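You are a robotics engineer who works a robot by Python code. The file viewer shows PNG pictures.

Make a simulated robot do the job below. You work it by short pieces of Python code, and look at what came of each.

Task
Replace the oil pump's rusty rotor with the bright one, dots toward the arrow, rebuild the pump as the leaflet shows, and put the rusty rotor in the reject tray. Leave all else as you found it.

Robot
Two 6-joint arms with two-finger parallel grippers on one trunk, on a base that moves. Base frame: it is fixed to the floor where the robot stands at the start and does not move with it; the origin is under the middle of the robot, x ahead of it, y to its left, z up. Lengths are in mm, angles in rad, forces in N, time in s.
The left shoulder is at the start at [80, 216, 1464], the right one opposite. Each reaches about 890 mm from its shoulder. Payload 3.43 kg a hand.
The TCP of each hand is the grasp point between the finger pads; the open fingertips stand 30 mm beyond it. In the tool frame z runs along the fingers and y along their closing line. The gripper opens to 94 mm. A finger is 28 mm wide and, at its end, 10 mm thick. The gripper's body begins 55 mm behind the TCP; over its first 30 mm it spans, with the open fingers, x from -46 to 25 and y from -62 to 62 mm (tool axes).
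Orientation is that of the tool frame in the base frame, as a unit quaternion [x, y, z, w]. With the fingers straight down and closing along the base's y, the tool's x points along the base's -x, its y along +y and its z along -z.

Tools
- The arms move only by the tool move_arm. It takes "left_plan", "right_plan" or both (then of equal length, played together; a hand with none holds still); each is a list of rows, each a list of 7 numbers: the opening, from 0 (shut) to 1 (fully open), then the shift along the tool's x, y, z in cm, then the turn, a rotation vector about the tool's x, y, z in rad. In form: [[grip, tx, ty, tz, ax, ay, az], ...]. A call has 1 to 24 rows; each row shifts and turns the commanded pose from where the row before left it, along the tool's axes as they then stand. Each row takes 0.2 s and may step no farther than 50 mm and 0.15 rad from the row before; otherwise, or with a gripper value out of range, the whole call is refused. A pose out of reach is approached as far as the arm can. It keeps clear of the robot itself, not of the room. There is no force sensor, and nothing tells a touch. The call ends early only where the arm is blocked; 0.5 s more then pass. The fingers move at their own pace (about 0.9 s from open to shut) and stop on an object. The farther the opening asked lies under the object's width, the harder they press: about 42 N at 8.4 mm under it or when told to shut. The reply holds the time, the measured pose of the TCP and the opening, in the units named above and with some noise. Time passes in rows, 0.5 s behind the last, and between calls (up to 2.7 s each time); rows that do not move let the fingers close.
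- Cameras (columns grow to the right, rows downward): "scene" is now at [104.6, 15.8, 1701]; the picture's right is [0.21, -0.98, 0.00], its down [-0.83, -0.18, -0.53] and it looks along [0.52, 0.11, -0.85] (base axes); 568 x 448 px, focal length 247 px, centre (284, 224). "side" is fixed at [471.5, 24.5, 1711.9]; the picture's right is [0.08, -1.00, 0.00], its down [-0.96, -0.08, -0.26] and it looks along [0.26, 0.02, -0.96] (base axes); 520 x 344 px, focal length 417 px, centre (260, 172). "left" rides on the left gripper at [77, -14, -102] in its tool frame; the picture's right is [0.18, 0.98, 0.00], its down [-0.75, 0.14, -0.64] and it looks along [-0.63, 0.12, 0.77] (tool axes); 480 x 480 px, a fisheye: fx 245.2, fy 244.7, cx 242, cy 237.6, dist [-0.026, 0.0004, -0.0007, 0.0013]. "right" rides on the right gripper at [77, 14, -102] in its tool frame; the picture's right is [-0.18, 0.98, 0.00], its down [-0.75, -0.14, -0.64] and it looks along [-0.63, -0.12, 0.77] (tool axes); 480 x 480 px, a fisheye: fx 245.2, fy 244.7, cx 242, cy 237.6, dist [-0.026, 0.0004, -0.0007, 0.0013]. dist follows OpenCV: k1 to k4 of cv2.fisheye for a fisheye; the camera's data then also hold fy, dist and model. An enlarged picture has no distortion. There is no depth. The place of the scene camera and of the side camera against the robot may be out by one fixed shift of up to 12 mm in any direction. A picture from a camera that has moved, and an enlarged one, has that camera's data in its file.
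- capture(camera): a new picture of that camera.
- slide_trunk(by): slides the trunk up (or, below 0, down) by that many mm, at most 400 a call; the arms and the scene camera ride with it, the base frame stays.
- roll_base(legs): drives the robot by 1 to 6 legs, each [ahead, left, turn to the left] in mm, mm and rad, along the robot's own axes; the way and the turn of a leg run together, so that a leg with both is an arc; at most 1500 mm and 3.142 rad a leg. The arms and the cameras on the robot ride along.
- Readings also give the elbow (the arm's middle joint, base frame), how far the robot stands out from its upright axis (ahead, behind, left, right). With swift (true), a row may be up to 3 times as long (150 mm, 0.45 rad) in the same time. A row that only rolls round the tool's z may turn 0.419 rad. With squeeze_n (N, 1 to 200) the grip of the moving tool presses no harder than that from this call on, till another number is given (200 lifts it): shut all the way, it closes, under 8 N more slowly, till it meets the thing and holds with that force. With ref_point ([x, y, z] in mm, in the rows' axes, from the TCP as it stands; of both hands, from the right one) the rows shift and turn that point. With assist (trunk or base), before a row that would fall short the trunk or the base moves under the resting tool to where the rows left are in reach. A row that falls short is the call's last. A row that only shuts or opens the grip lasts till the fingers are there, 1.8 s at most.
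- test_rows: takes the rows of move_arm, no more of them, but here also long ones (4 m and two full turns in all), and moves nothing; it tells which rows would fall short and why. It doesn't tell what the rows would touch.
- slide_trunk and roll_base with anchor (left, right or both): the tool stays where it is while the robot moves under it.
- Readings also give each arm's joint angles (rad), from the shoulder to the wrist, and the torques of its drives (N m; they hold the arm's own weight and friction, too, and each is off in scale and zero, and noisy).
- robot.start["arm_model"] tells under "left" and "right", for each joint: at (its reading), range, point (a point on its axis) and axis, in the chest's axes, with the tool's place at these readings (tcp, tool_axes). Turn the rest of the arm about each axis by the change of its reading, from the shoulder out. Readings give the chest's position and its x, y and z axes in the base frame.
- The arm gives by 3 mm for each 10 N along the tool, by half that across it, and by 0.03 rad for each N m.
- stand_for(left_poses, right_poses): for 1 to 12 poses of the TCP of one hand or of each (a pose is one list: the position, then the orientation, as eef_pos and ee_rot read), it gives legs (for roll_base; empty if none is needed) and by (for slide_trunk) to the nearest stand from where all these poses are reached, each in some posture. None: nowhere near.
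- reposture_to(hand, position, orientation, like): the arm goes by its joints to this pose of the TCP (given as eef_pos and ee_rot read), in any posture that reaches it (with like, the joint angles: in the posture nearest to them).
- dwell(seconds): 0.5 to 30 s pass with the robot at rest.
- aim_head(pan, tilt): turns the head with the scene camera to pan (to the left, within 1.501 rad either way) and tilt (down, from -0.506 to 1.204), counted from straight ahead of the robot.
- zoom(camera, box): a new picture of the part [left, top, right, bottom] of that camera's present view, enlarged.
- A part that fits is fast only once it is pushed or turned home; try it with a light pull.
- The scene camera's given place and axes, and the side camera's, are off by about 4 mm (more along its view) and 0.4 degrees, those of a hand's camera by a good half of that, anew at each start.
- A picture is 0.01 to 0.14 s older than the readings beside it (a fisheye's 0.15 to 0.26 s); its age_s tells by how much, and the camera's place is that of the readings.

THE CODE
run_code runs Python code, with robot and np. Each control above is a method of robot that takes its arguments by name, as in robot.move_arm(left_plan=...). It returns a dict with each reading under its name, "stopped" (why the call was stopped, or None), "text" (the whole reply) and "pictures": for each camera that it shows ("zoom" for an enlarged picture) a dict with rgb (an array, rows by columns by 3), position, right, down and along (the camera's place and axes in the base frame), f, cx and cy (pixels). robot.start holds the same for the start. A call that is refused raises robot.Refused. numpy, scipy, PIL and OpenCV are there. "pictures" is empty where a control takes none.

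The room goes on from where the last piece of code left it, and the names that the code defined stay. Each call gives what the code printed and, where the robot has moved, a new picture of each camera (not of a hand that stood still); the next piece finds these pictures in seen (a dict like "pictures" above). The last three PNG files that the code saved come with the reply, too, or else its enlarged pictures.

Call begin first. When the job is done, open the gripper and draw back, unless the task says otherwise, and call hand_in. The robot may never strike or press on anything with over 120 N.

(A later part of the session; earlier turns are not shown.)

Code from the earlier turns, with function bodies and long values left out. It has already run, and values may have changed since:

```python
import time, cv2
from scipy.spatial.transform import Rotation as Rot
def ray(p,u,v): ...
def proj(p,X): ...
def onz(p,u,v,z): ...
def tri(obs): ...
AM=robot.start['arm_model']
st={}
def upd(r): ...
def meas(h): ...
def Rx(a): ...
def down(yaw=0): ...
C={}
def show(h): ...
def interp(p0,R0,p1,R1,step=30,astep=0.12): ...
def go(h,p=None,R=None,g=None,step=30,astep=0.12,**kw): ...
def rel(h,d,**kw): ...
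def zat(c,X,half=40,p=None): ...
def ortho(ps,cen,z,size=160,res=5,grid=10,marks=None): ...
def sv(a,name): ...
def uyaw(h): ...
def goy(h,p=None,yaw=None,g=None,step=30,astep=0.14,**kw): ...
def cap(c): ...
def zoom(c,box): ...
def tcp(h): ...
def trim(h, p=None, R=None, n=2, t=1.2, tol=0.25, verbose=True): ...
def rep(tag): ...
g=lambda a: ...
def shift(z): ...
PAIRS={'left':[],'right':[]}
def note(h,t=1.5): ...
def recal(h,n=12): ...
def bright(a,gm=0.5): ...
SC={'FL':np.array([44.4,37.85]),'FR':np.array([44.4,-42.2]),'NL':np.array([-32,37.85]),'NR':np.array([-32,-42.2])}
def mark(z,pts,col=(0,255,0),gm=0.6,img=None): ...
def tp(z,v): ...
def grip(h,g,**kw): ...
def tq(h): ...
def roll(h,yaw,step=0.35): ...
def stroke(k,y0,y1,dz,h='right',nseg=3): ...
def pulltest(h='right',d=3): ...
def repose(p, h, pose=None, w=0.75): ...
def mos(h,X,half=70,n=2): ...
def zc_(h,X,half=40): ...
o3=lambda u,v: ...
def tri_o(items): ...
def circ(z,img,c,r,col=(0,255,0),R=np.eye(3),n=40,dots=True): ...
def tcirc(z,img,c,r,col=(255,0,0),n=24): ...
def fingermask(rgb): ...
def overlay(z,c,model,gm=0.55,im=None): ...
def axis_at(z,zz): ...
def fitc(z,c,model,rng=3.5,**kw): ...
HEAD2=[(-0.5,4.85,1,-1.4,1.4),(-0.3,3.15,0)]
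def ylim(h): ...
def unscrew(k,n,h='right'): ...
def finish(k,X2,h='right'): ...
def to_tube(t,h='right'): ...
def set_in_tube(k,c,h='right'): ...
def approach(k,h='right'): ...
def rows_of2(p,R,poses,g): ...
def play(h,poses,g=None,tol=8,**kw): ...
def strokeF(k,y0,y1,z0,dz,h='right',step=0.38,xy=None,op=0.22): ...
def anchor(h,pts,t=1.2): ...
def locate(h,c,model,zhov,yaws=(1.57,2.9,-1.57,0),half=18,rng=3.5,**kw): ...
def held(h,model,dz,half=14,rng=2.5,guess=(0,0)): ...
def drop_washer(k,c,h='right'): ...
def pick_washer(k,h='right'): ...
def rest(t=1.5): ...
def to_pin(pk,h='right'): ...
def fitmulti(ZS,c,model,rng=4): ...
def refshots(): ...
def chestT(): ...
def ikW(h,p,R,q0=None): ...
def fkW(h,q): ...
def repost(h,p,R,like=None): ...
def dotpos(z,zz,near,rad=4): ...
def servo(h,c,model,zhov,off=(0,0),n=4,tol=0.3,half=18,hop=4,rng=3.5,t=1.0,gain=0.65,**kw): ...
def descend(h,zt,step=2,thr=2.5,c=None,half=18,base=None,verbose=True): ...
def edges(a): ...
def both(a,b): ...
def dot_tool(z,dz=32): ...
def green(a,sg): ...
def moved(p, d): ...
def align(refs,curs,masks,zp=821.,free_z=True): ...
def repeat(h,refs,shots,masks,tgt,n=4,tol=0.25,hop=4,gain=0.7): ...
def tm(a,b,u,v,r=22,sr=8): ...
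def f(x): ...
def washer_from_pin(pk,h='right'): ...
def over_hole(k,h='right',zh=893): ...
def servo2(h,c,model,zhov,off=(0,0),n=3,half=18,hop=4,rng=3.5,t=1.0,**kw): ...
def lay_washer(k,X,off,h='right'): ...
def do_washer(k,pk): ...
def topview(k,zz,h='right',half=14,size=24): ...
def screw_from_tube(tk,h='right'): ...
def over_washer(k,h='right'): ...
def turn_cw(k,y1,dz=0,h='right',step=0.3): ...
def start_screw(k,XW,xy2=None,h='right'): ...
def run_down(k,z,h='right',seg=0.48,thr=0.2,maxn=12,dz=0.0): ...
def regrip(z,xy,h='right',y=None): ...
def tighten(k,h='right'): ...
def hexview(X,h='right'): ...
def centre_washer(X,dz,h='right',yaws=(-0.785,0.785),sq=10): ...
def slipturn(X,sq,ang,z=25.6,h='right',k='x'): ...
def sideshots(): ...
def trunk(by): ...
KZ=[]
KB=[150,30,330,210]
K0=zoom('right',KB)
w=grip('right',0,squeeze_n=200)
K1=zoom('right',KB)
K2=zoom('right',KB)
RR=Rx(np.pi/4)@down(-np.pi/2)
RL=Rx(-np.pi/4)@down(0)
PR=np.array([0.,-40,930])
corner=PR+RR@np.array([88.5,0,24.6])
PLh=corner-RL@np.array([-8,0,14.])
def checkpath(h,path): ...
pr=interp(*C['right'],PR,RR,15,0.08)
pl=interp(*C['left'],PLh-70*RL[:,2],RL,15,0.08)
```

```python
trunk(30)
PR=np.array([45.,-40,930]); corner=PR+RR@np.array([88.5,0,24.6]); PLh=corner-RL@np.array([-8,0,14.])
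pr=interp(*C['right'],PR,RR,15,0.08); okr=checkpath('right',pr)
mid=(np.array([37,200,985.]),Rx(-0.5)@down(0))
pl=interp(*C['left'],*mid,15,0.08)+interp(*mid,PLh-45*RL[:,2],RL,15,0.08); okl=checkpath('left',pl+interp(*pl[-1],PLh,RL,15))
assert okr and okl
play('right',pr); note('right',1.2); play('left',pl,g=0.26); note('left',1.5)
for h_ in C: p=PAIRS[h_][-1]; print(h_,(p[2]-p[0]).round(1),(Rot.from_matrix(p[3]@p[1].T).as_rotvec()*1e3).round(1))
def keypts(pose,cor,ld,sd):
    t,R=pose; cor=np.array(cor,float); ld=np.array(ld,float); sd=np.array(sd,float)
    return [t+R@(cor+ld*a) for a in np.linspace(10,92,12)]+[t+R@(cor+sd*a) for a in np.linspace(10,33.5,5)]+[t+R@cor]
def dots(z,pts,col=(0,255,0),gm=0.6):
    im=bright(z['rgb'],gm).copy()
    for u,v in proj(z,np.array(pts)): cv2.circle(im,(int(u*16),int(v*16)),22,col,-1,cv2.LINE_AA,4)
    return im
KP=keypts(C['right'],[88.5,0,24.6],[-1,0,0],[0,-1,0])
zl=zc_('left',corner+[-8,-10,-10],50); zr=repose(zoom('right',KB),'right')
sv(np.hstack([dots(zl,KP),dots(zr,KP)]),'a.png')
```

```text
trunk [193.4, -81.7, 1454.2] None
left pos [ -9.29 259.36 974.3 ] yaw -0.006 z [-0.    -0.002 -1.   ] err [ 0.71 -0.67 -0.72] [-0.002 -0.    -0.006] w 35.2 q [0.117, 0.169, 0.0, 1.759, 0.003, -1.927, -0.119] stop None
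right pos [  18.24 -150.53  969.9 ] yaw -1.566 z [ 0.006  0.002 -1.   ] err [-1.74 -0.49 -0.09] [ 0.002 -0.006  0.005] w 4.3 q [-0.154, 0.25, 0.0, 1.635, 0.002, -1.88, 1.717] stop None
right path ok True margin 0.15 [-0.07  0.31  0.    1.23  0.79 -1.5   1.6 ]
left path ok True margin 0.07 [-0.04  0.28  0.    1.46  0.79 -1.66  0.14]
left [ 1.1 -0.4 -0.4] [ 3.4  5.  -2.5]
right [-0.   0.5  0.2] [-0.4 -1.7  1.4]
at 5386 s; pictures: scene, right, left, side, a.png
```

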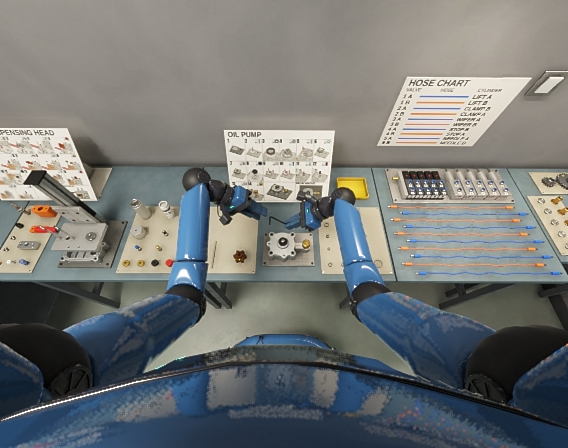

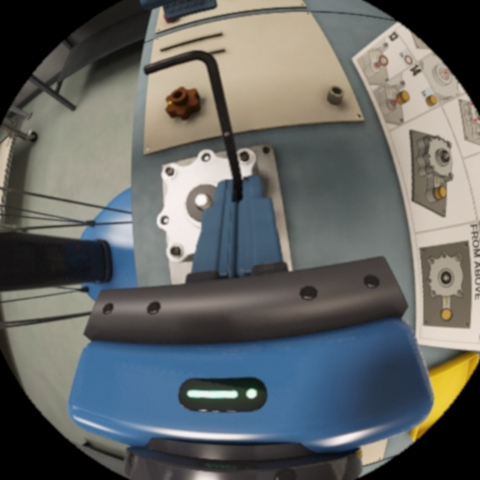

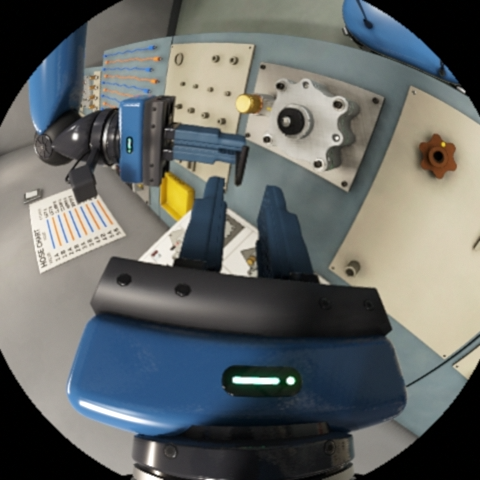

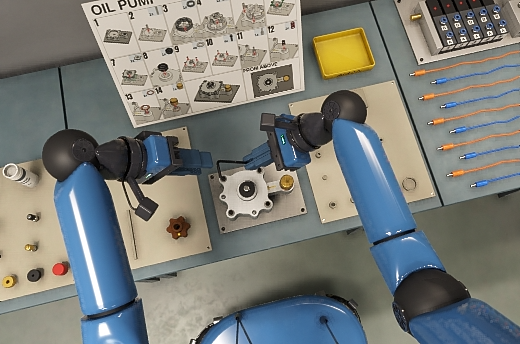

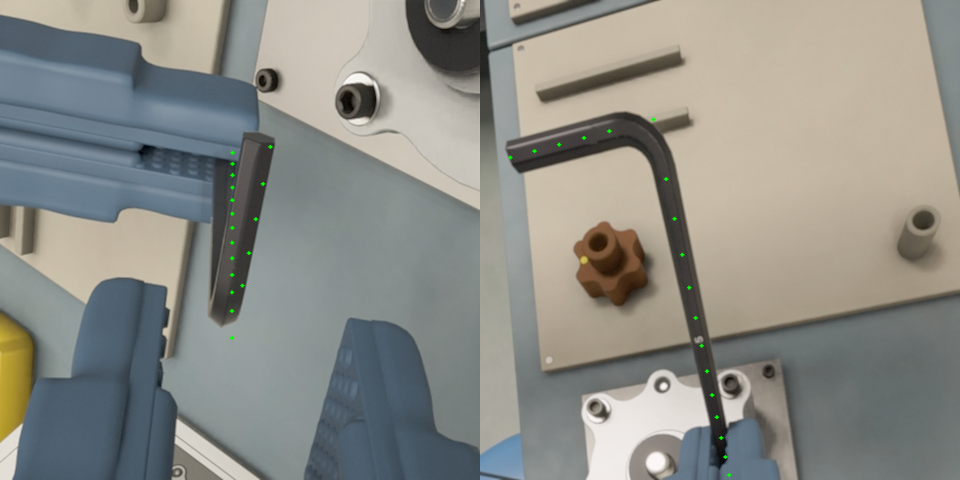

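```python
PLh2=PLh+RL@np.array([1.0,-2.3,0]); LB=[195,120,295,220]; ims=[]
for d in (18,0):
    go('left',PLh2-d*RL[:,2],step=6); rest(1.2); z=zoom('left',LB)
    ims.append(dots(z,keypts(z['tool'],[-8,0,14+d],[0,0,1],[1,0,0])))
zr=zoom('right',KB); ims.append(zr['rgb'])
sv(np.hstack(ims),'a.png')
```

```text
at 5391 s; pictures: scene, left, side, a.png
```

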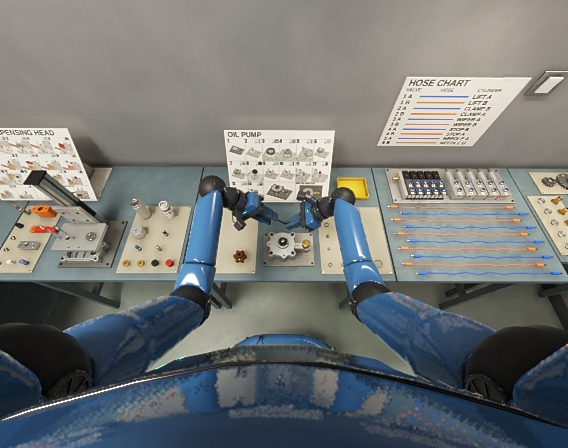

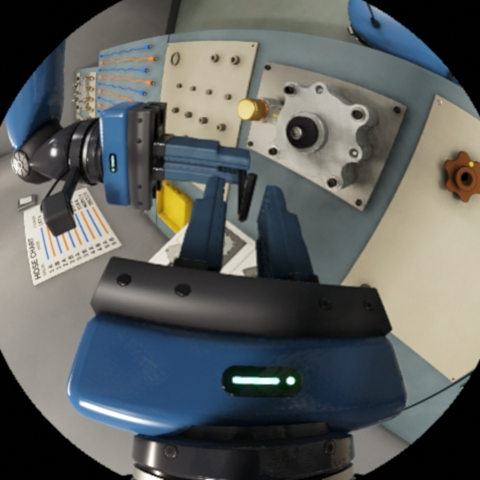

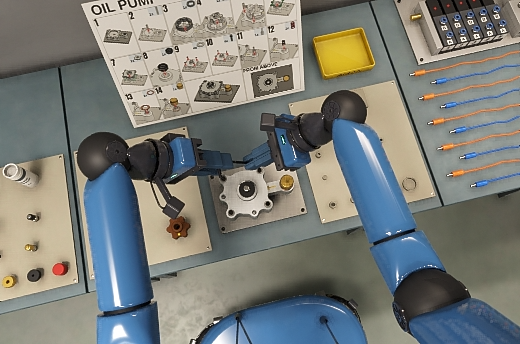

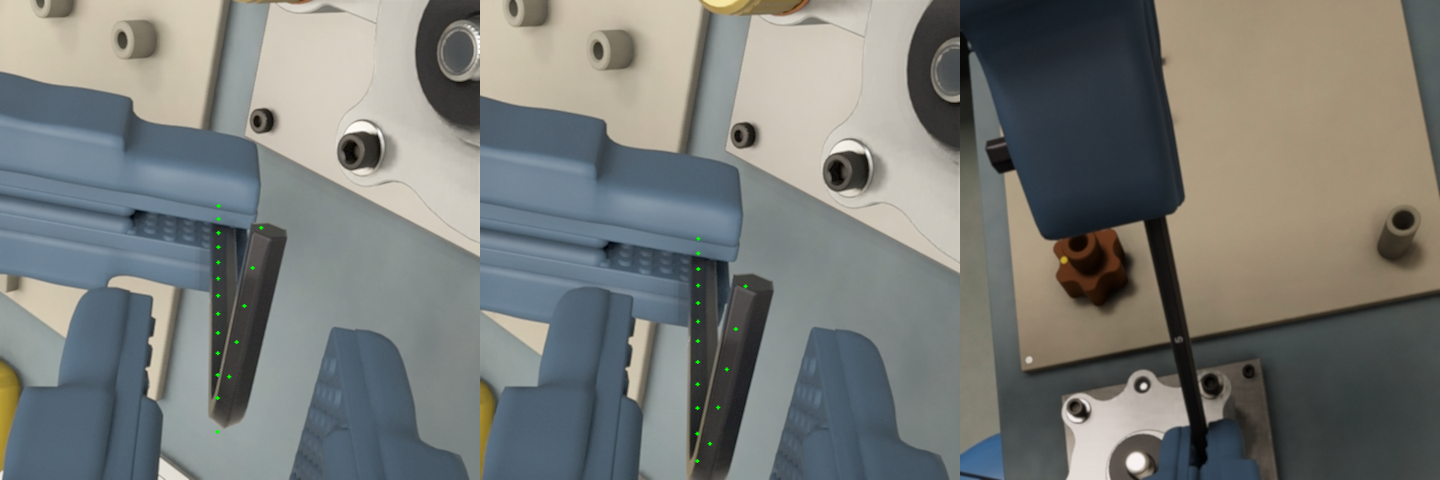

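```python
PLh2=PLh2+RL@np.array([0,1.0,0]); go('left',PLh2-5*RL[:,2],step=5); go('left',PLh2,step=5); rest(1.0)
HO=dict(l=(C['left'][0].copy(),C['left'][1].copy()),r=(C['right'][0].copy(),C['right'][1].copy()))
w=grip('left',0,squeeze_n=200); rest(0.8); print('left',st['left_grip_width'],'right',st['right_grip_width'],tq('left'),tq('right'))
HO['zl']=zoom('left',LB); HO['zr']=zoom('right',KB)
assert 2.5<st['left_grip_width']<6
grip('right',0.2); rest(0.8); HO['zl2']=zoom('left',LB); HO['zr2']=zoom('right',KB); HO['zr3']=zoom('right',[195,140,275,220])
go('right',PR-35*RR[:,0],step=8); rest(0.8); print('left',st['left_grip_width'])
sv(np.hstack([HO['zl']['rgb'],HO['zr3']['rgb'],zoom('left',LB)['rgb']]),'a.png')
```

```text
left 4.3 right 4.3 [ 2.92 14.51  1.13  6.81  0.72  0.21 -0.07] [-0.21 20.16  0.48  6.21  1.07 -0.07  0.02]
left 4.3
at 5398 s; pictures: scene, right, left, side, a.png
```

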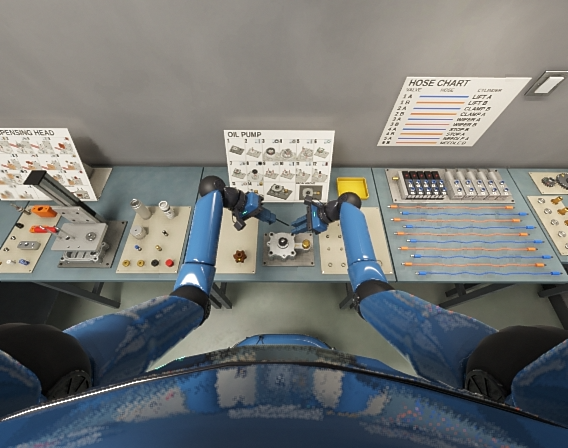

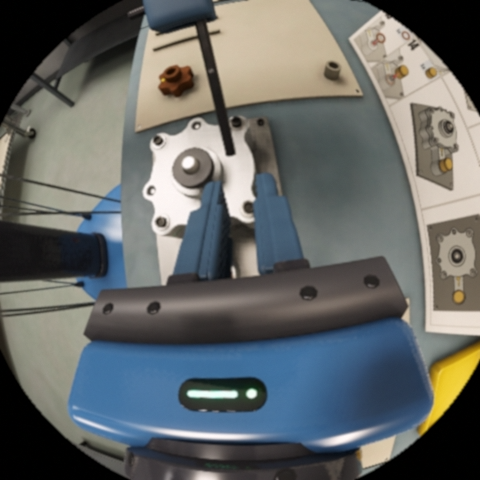

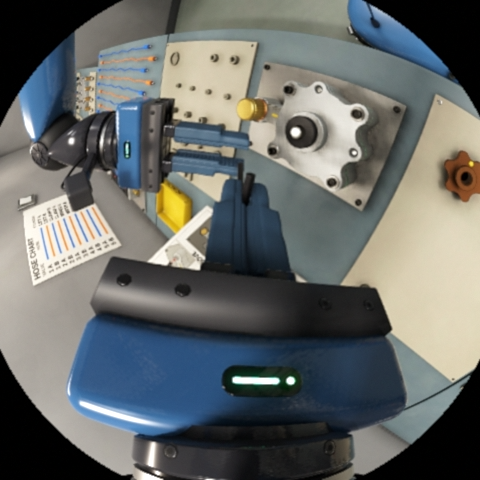

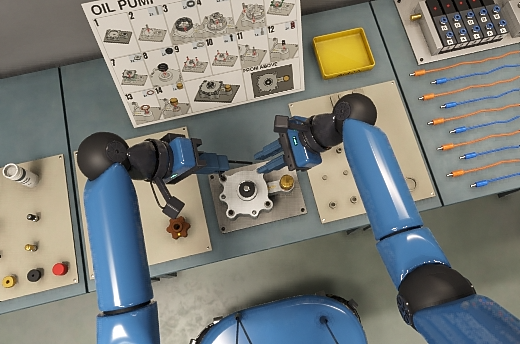

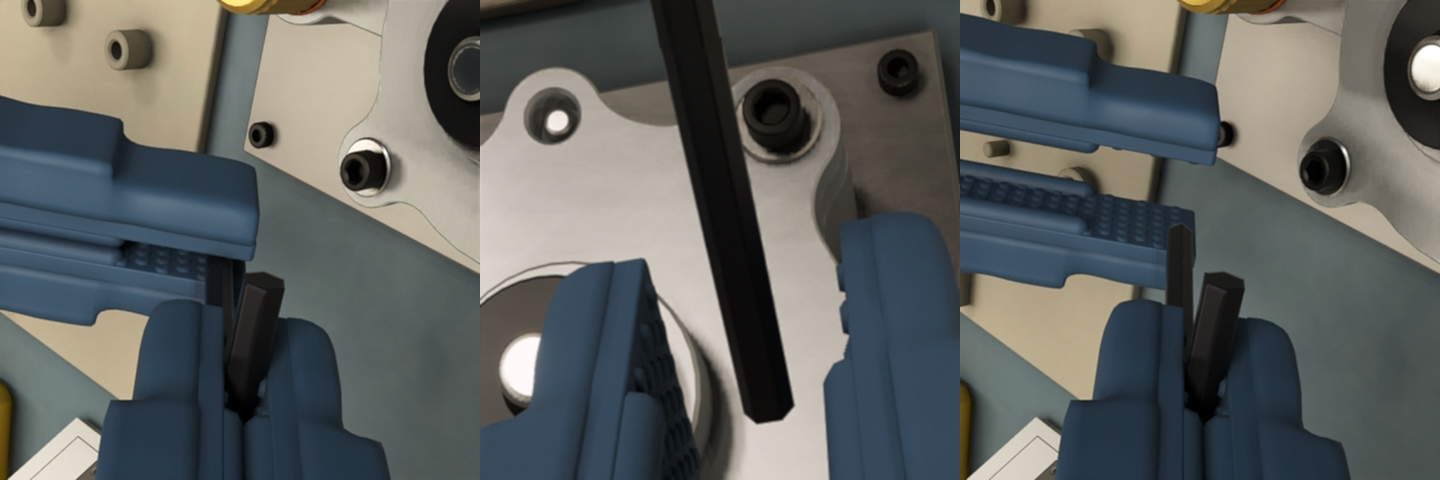

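```python
go('right',[30,-150,945],Rx(0.3)@down(-np.pi/2),step=15,astep=0.1); go('right',[20,-190,950],down(-np.pi/2),step=15,astep=0.1)
goy('right',[10,-210,945],np.pi/2,g=1.0)
RO=Rx(1.0)@down(np.pi/2); po=interp(*C['right'],np.array([6,-165,920.]),RO,15,0.1)
assert checkpath('right',po+interp(*po[-1],np.array([6,-135,895.]),RO,15)); play('right',po); go('right',[6,-135,895],step=10); note('right',1.0)
TIP=np.array([-8.,0,106])
def tip_pose(P,yaw): R=down(yaw); return np.asarray(P,float)-R@TIP,R
pl=interp(*C['left'],*tip_pose([44,38,868],-0.3),10,0.08); assert checkpath('left',pl); play('left',pl); note('left',1.0)
for y in (0.2,-0.6,-0.33):
    go('left',*tip_pose([44,38,862],y)); note('left',1.2)
recal('left',4); go('left',*tip_pose([44,38,851],-0.33),step=5); rest(1.5)
def obs_side(X,half=12):
    z=zat('right',X,half); u,v=proj(z,X); up=proj(z,np.array(X)+[0,0,10])-[u,v]
    return z
def look2(X):
    zl=zc_('left',X,14); zr=repose(zat('right',X,14),'right'); return zl,zr
X=np.array([44,38,846.]); zl,zr=look2(X)
def big(z,s=2,gm=0.55): return cv2.resize(bright(z['rgb'][90:390,90:390],gm),None,fx=s,fy=s,interpolation=cv2.INTER_CUBIC)
sv(np.hstack([big(zl),big(zr)]),'a.png')
```

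```text
right path ok True margin 0.19 [ 0.21  0.27  0.    1.07  0.97 -1.62 -1.88]
left path ok True margin 0.17 [-0.36  0.38  0.    1.46  0.   -1.84  0.07]
recal left 4 [-0.49 -0.87  0.02] [-3.   2.2 -3.2] sd [0.31 0.8  0.24] [0.9 2.2 4.2]
at 5425 s; pictures: scene, right, left, side, a.png
```

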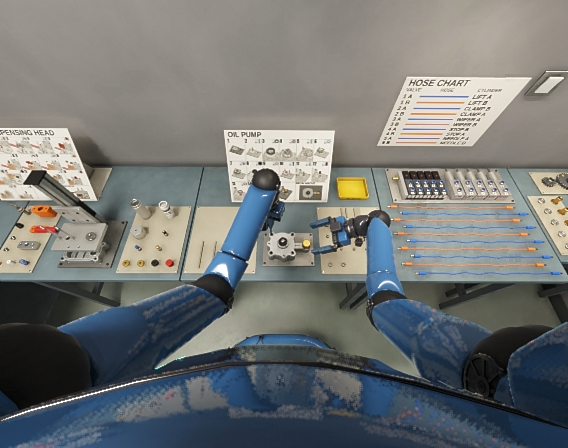

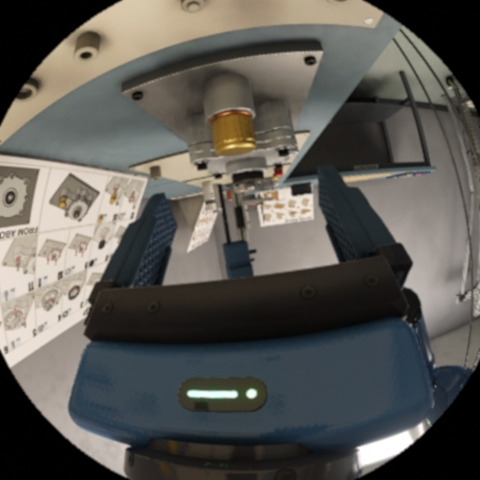

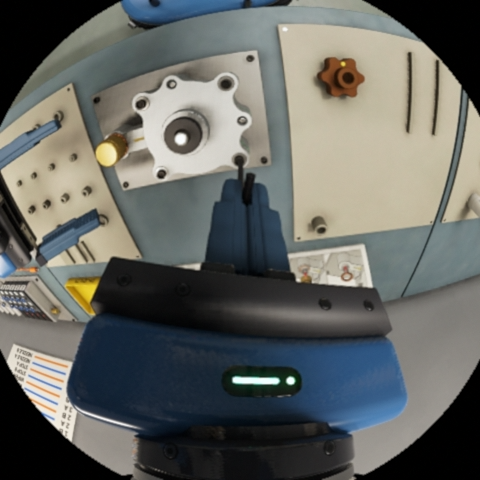

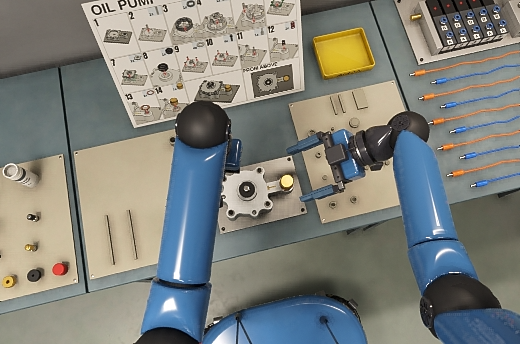

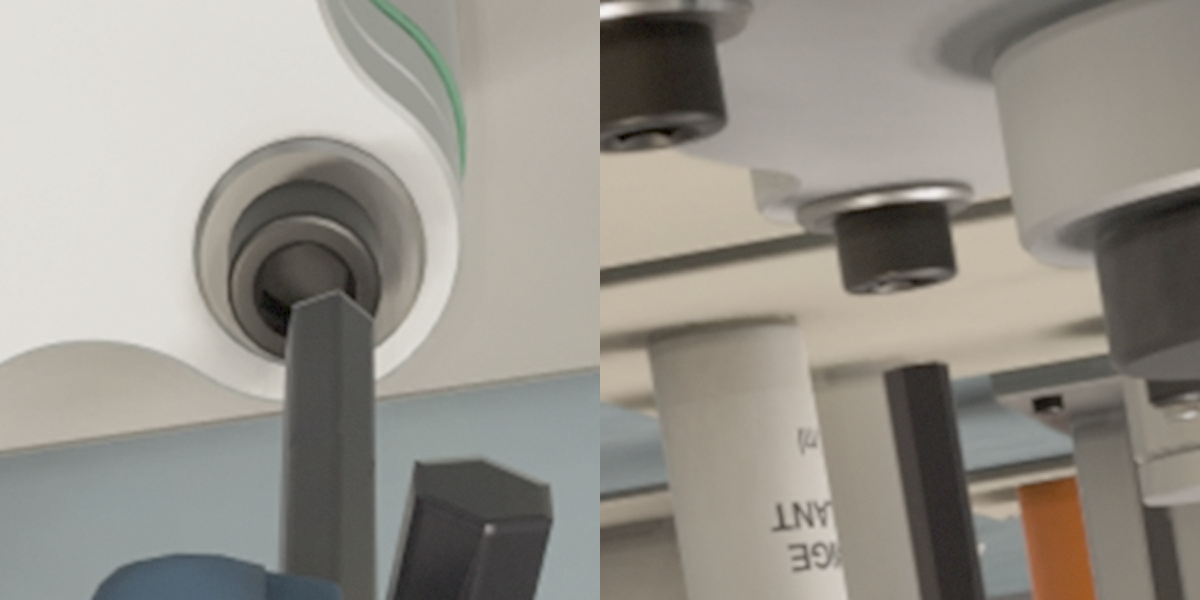

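```python
def ub(u,v): return (u/2+90-0.25,v/2+90-0.25)
def reloff(zl,hl,tl,zr,hr_,tr,Xh):
    it=[]
    for z,hh,tt in ((zl,hl,tl),(zr,hr_,tr)):
        o,dh=ray(z,*ub(*hh)); o,dt=ray(z,*ub(*tt)); o2=Xh-dh*((Xh-o)@dh); it.append((o2,o2+dt*200))
    T,e=tri_o(it); return T-Xh,e
Xh=np.array([44,38,843.8]); d,e=reloff(zl,(305,287),(327,338),zr,(300,281),(317,369),Xh); print('tip-head',d,e)
Hl=onz(zl,*ub(305,287),843.8); Hh,e2=tri([(zl,*ub(305,287)),(zr,*ub(300,281))]); print(Hl,Hh,e2)
t,R=zl['tool']; print('tip in tool',R.T@(Hl+d-t))
def hexang(z,X,h=None):
    im=bright(ortho(z,X[:2],X[2]-0.5,12,33,grid=0),0.45); return im
rel('left',[0,0,12],step=6); rel('left',[-d[0],-d[1],0]); rest(1); z0=zc_('left',Xh,14); c0,sc=fitc(z0,Xh,HEAD2); print(c0,sc)
rel('left',[0,0,-12-d[2]+2.0],step=4); rest(1.5); zl,zr=look2(Xh+[0,0,2])
sv(np.hstack([big(zl),big(zr)]),'a.png'); sv(hexang(z0,c0),'b.png')
```

```text
tip-head [0.228 1.348 7.17 ] [0.24, 0.24]
[ 43.281  37.361 843.8  ] [ 44.239  37.237 843.583] [0.81, 0.81]
tip in tool [ -7.37    0.218 105.997]
[ 43.35  36.93 843.8 ] 0.947426438331604
at 5430 s; pictures: scene, left, side, a.png, b.png
```

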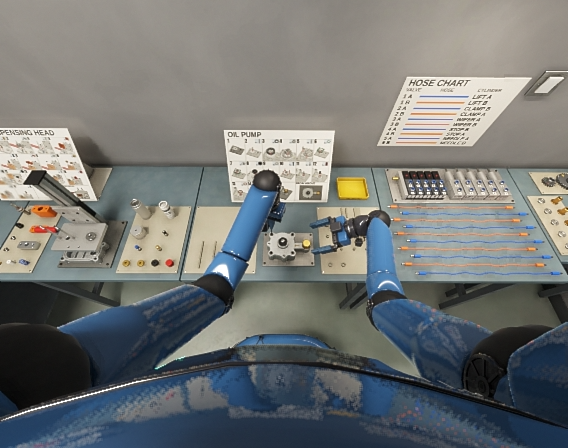

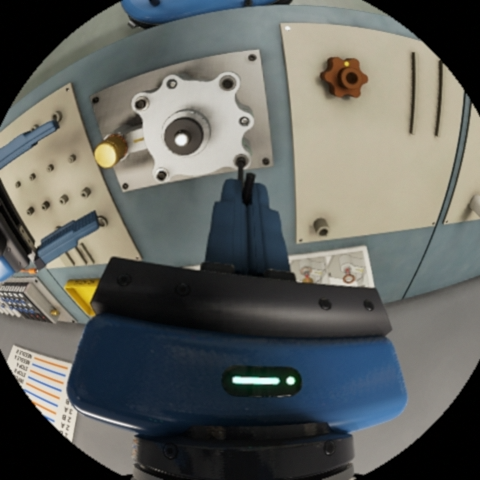

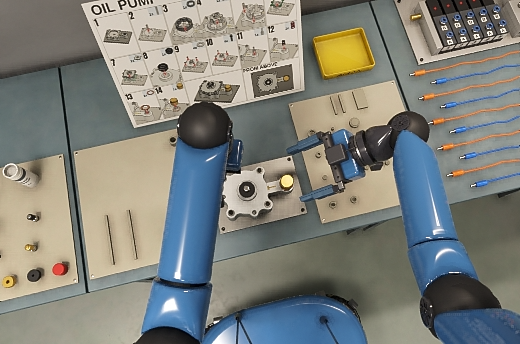

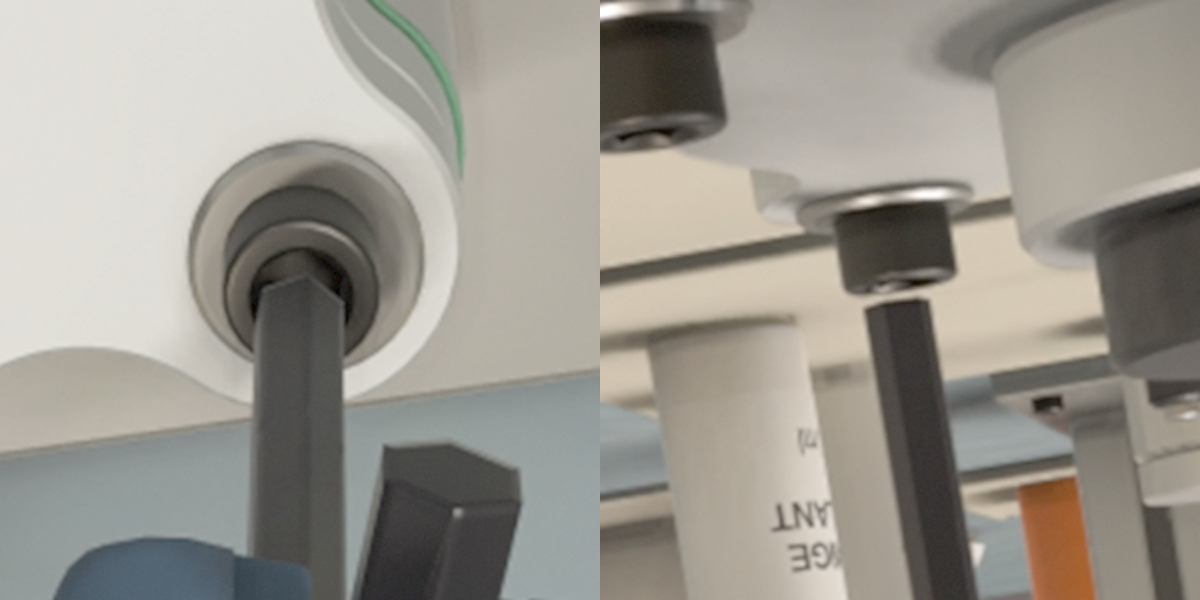

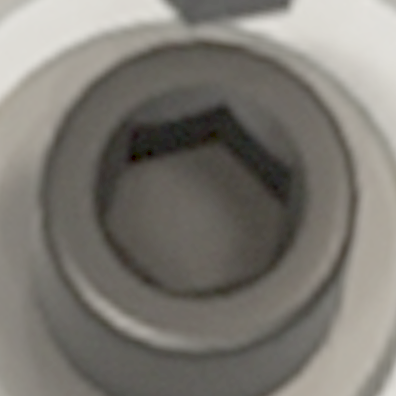

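```python
TIP=np.array([-7.4,0.2,106])
d,e=reloff(zl,(302,294),(299,314),zr,(300,281),(298,303),Xh); print(d,e)
def tipC(): return C['left'][0]+C['left'][1]@TIP
def tipgo(P=None,yaw=None,step=5,astep=0.05):
    P0=tipC(); y0=uyaw('left'); P=P0 if P is None else np.asarray(P,float); yaw=y0 if yaw is None else yaw
    n=int(max(1,np.ceil(np.linalg.norm(P-P0)/step),np.ceil(abs(yaw-y0)/astep)))
    return play('left',[tip_pose(P0+(P-P0)*i/n,y0+(yaw-y0)*i/n) for i in range(1,n+1)])
P=tipC()-[d[0]*0.8,d[1]*0.8,0]; ztop=P[2]-d[2]
tipgo(P+[0,0,4],-0.29); tipgo(P); rest(1)
hit,_=descend('left',ztop+106-5,1.4,thr=3.0); rest(0.5); print('depth cmd',ztop-tipC()[2])
zl,zr=look2(Xh+[0,0,2]); sv(np.hstack([big(zl),big(zr)]),'a.png')
```

```text
[ 0.451 -0.257  1.772] [0.04, 0.04]
  descend [(950.4, 0.0, -0.5), (949.0, -0.9, -0.1), (947.6, 0.3, -0.2), (946.2, -1.8, -0.5), (945.0, -2.6, 0.7)] 
depth cmd 5.028594094768437
at 5435 s; pictures: scene, left, side, a.png
```

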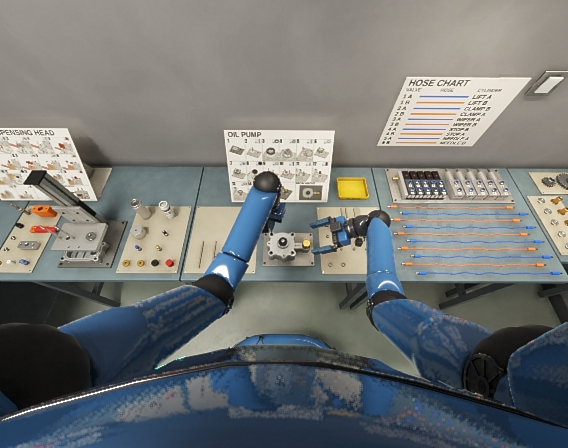

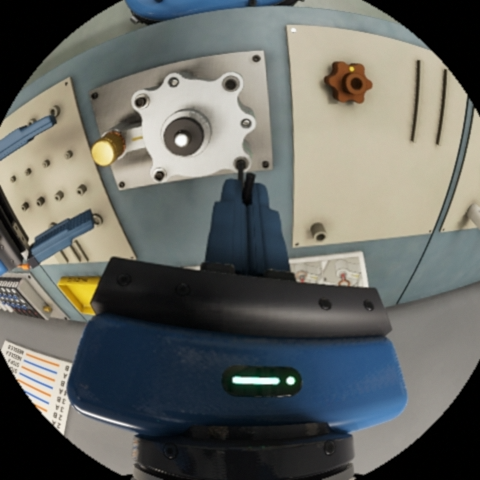

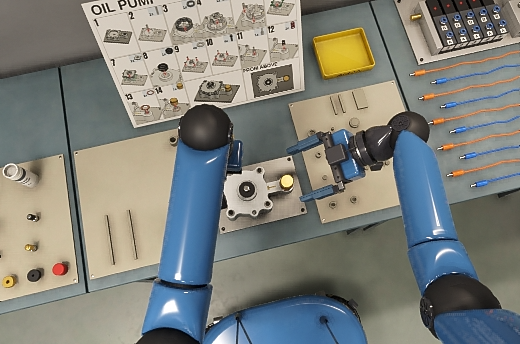

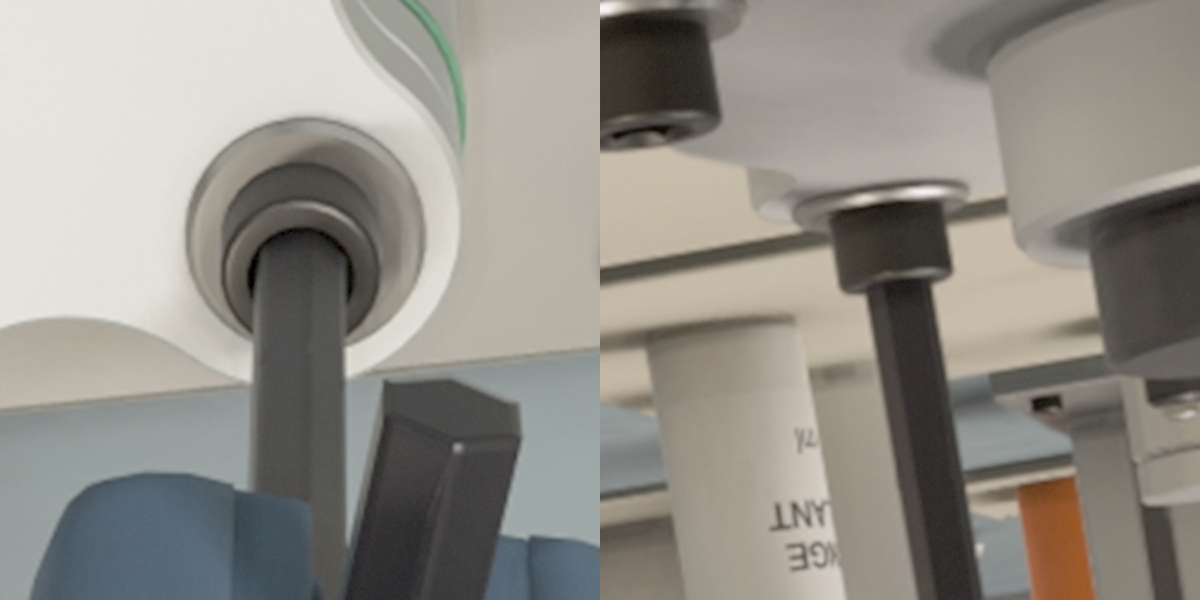

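```python
def t7(n=2):
    v=[tq('left')[6]]
    for i in range(n-1): rest(0.5); v.append(tq('left')[6])
    return float(np.mean(v))
def keyturn(maxang,lim=0.55,step=0.07,base=None):
    base=t7(3) if base is None else base; y0=uyaw('left'); w0=st['left_grip_width']; rec=[]
    for i in range(int(round(maxang/step))):
        tipgo(yaw=y0-step*(i+1),astep=0.04); t=t7()-base; q=st['left_joint angles']
        lag=Rot.from_matrix(meas('left')[1]@C['left'][1].T).as_rotvec()[2]
        rec.append((round(step*(i+1),2),round(t,2),round(float(lag)*1e3),st['left_grip_width']))
        if abs(t)>lim or st['left_grip_width']>w0+1.0: break
    print(round(base,2),rec); return rec
rec=keyturn(0.7); zl,zr=look2(Xh+[0,0,2]); sv(np.hstack([big(zl),big(zr)]),'a.png')
```

```text
-0.09 [(0.07, -0.05, 1, 4.3), (0.14, -0.43, 13, 4.3), (0.21, -1.01, 29, 4.5)]
at 5440 s; pictures: scene, left, side, a.png
```

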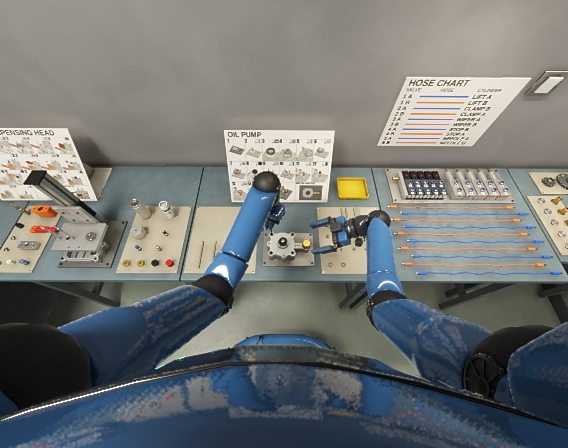

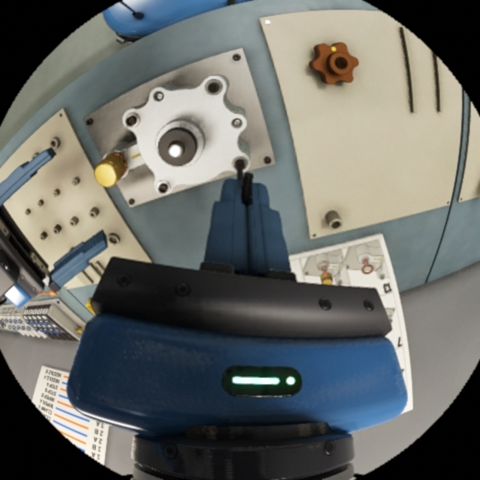

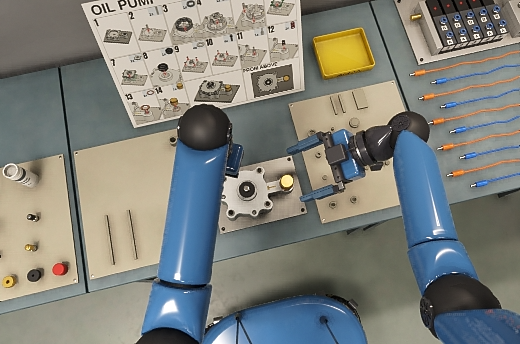

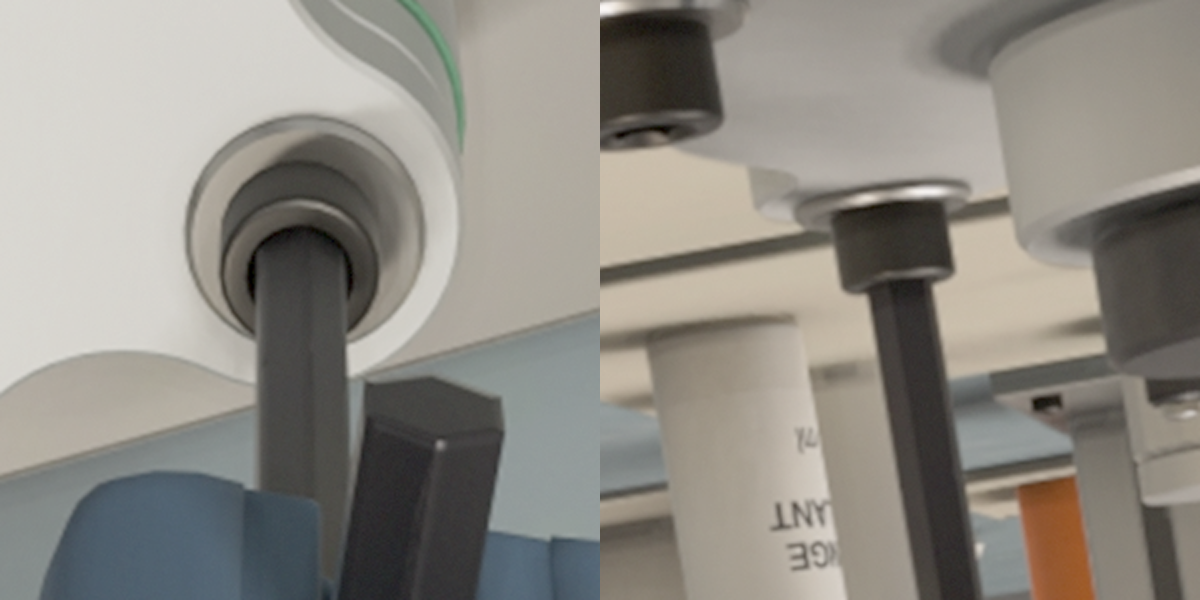

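```python
def keyout(y0):
    for i in range(8):
        t=t7()+0.09
        if abs(t)<0.13 or uyaw('left')>=y0-0.001: break
        tipgo(yaw=min(y0,uyaw('left')+0.05),astep=0.04)
    tipgo(yaw=min(y0,uyaw('left')+0.03)); print('unloaded at',round(uyaw('left')-y0,2),round(t,2))
    for dz in (2,2,3): tipgo(tipC()+[0,0,dz],step=2)
    print(tq('left'),st['left_grip_width'],(meas('left')[0]-C['left'][0]).round(1)); tipgo(tipC()+[0,0,14],step=5)
def socket(k):
    rest(1); X=np.array([*SC[k],843.8]); z=zc_('left',X,14); c,sc=fitc(z,X,HEAD2); print('head',c.round(2),round(sc,2)); return z,c,hexang(z,c)
def tip_err(z,c): return (c-(z['tool'][0]+z['tool'][1]@TIP))[:2]
keyout(-0.29); z,c,h1=socket('FL')
SOCK={}; ims=[h1]
for k in ('FR','NR','NL'):
    tipgo([*tipC()[:2],880],step=8); tipgo([*SC[k],880],0,step=15,astep=0.1); tipgo([*SC[k],864],0,step=8); z,c,h2=socket(k); SOCK[k]=c; ims.append(h2)
sv(np.hstack(ims),'a.png')
```

```text
unloaded at -0.08 -0.05
[ 2.94 16.97  1.05  6.93 -0.08  0.08 -0.07] 4.5 [-0.3  1.4 -0.3]
head [ 43.    37.44 843.8 ] 0.8
head [ 43.3  -43.12 843.8 ] 0.97
head [-33.04 -41.95 843.8 ] 0.96
head [-32.5   37.56 843.8 ] 0.93
at 5460 s; pictures: scene, left, side, a.png
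```

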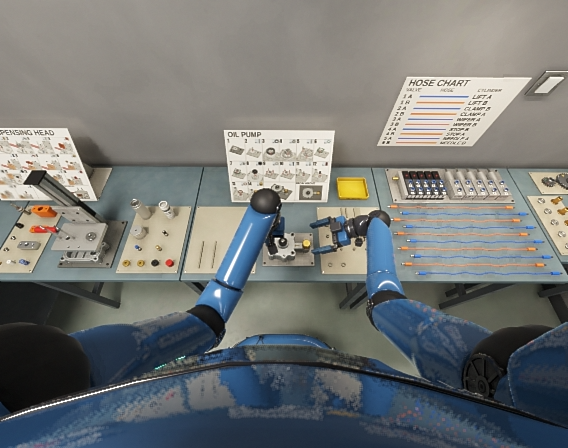

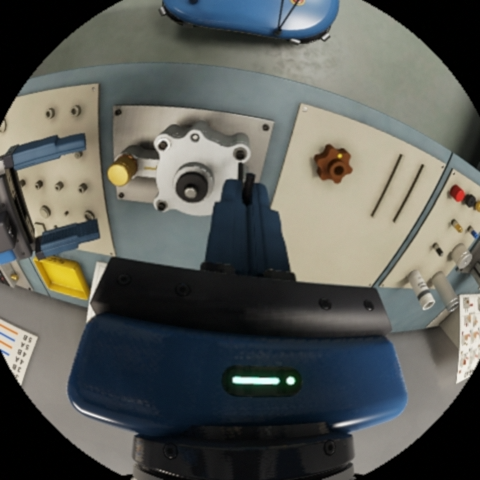

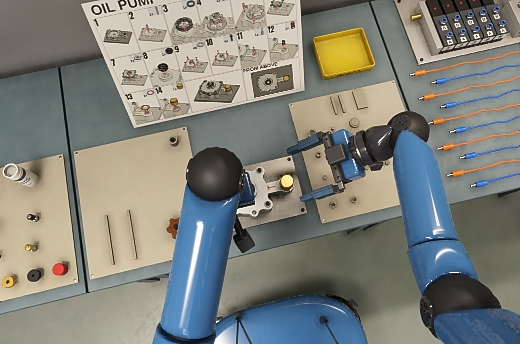

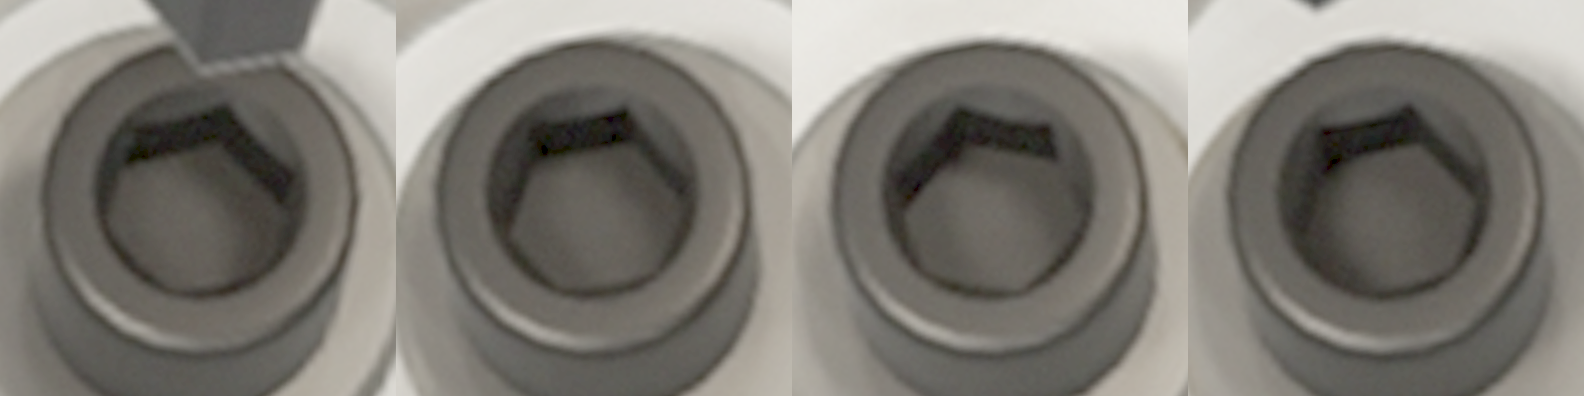

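```python
PHI={'FR':-np.radians(21),'NR':np.radians(19),'NL':-np.radians(15.5)}
def keyhover(k):
    tipgo([*tipC()[:2],max(tipC()[2],880 if np.linalg.norm(tipC()[:2]-SC[k])>10 else 0)],step=8); tipgo([*SOCK[k][:2],tipC()[2]],PHI[k],step=15,astep=0.1); tipgo([*SOCK[k][:2],860],step=8); est=[]
    for i in range(2):
        z,c,_=socket(k); est.append(tipC()[:2]+tip_err(z,c)); P=np.array([*np.mean(est,0),860]); tipgo(P+[0,0,4]); tipgo(P)
    tipgo([*tipC()[:2],846],step=5); rest(1.5); X=np.array([*SC[k],843.8]); zl,zr=look2(X+[0,0,2]); return X,zl,zr
Xh,zl,zr=keyhover('NL'); sv(np.hstack([big(zl),big(zr)]),'a.png')
```

```text
head [-33.1   37.65 843.8 ] 0.82
head [-32.65  37.35 843.8 ] 0.8
at 5469 s; pictures: scene, left, side, a.png
```

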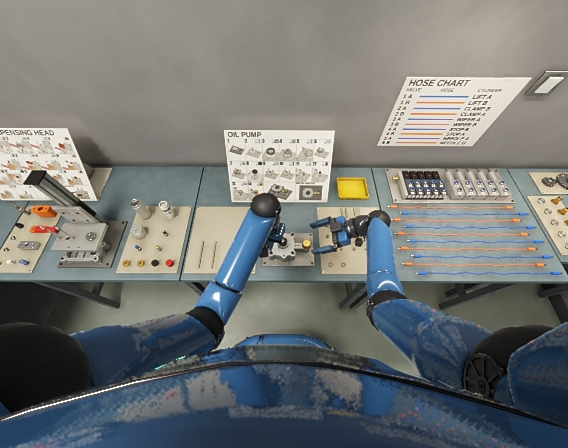

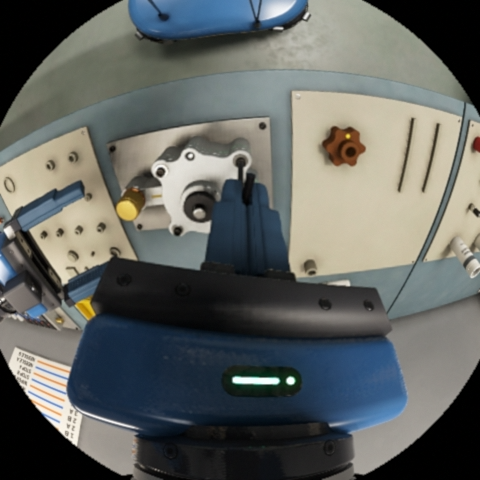

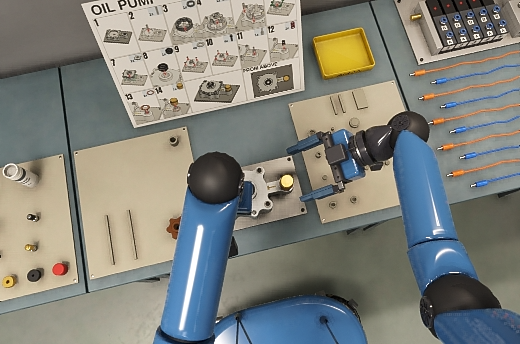

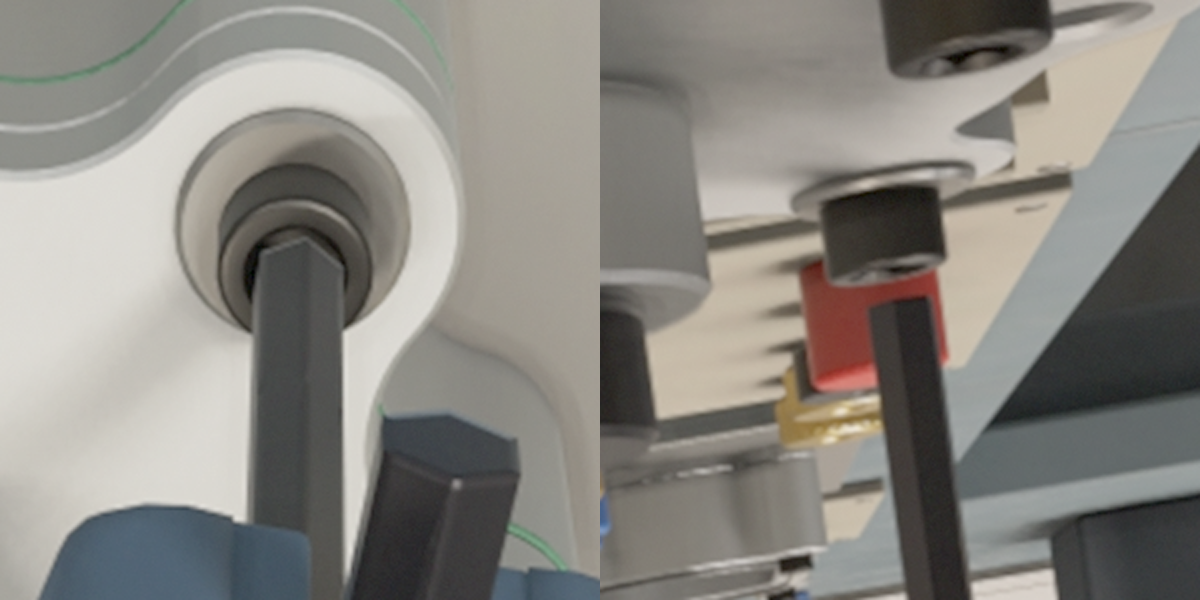

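```python
def keydo(k,zl,hl,tl,zr,hr_,tr,Xh):
    d,e=reloff(zl,hl,tl,zr,hr_,tr,Xh); print('tip-head',d.round(2),e)
    P=tipC()-[d[0]*0.85,d[1]*0.85,0]; ztop=P[2]-d[2]; tipgo(P+[0,0,4]); tipgo(P); rest(1)
    hit,_=descend('left',ztop+106-4.6,1.4,thr=3.2); rest(0.5); dep=ztop-tipC()[2]; print('depth cmd',round(dep,1))
    a,b=look2(Xh+[0,0,2]); im=np.hstack([big(a,1),big(b,1)])
    if dep<4.0: return im,False
    y0=uyaw('left'); keyturn(0.6,lim=0.55,step=0.035); keyout(y0); z,c,h1=socket(k)
    return np.hstack([im,cv2.resize(h1,(300,300))]),True
im,ok=keydo('NL',zl,(296,273),(298,277),zr,(287,269),(300,303),Xh); sv(im,'a.png')
if ok: Xh,zl,zr=keyhover('FR'); sv(np.hstack([big(zl),big(zr)]),'b.png')
```

```text
tip-head [-0.77  0.21  2.73] [0.1, 0.1]
  descend [(950.6, 0.0, -1.4), (949.2, -0.2, 0.2), (947.8, 0.3, -1.5), (946.4, 0.5, -0.4), (945.0, -0.3, 1.2), (944.7, -1.8, 1.5)] 
depth cmd 4.6
-0.1 [(0.04, -0.02, 2, 4.5), (0.07, 0.04, 3, 4.5), (0.11, -0.01, 4, 4.5), (0.14, -0.11, 7, 4.5), (0.18, -0.37, 10, 4.5), (0.21, -0.4, 11, 4.6), (0.25, -0.38, 10, 4.6), (0.28, -0.39, 11, 4.6), (0.32, -0.43, 12, 4.6), (0.35, -0.42, 12, 4.6), (0.39, -0.41, 13, 4.6), (0.42, -0.41, 13, 4.6), (0.46, -0.62, 22, 4.6)]
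unloaded at -0.37 -0.08
[ 2.78 13.22  1.23  6.72 -0.08  0.   -0.08] 4.5 [1.7 0.7 0.9]
head [-32.92  37.47 843.8 ] 0.87
head [ 42.73 -42.58 843.8 ] 0.88
head [ 42.88 -43.18 843.8 ] 0.82
at 5505 s; pictures: scene, left, side, a.png, b.png
```

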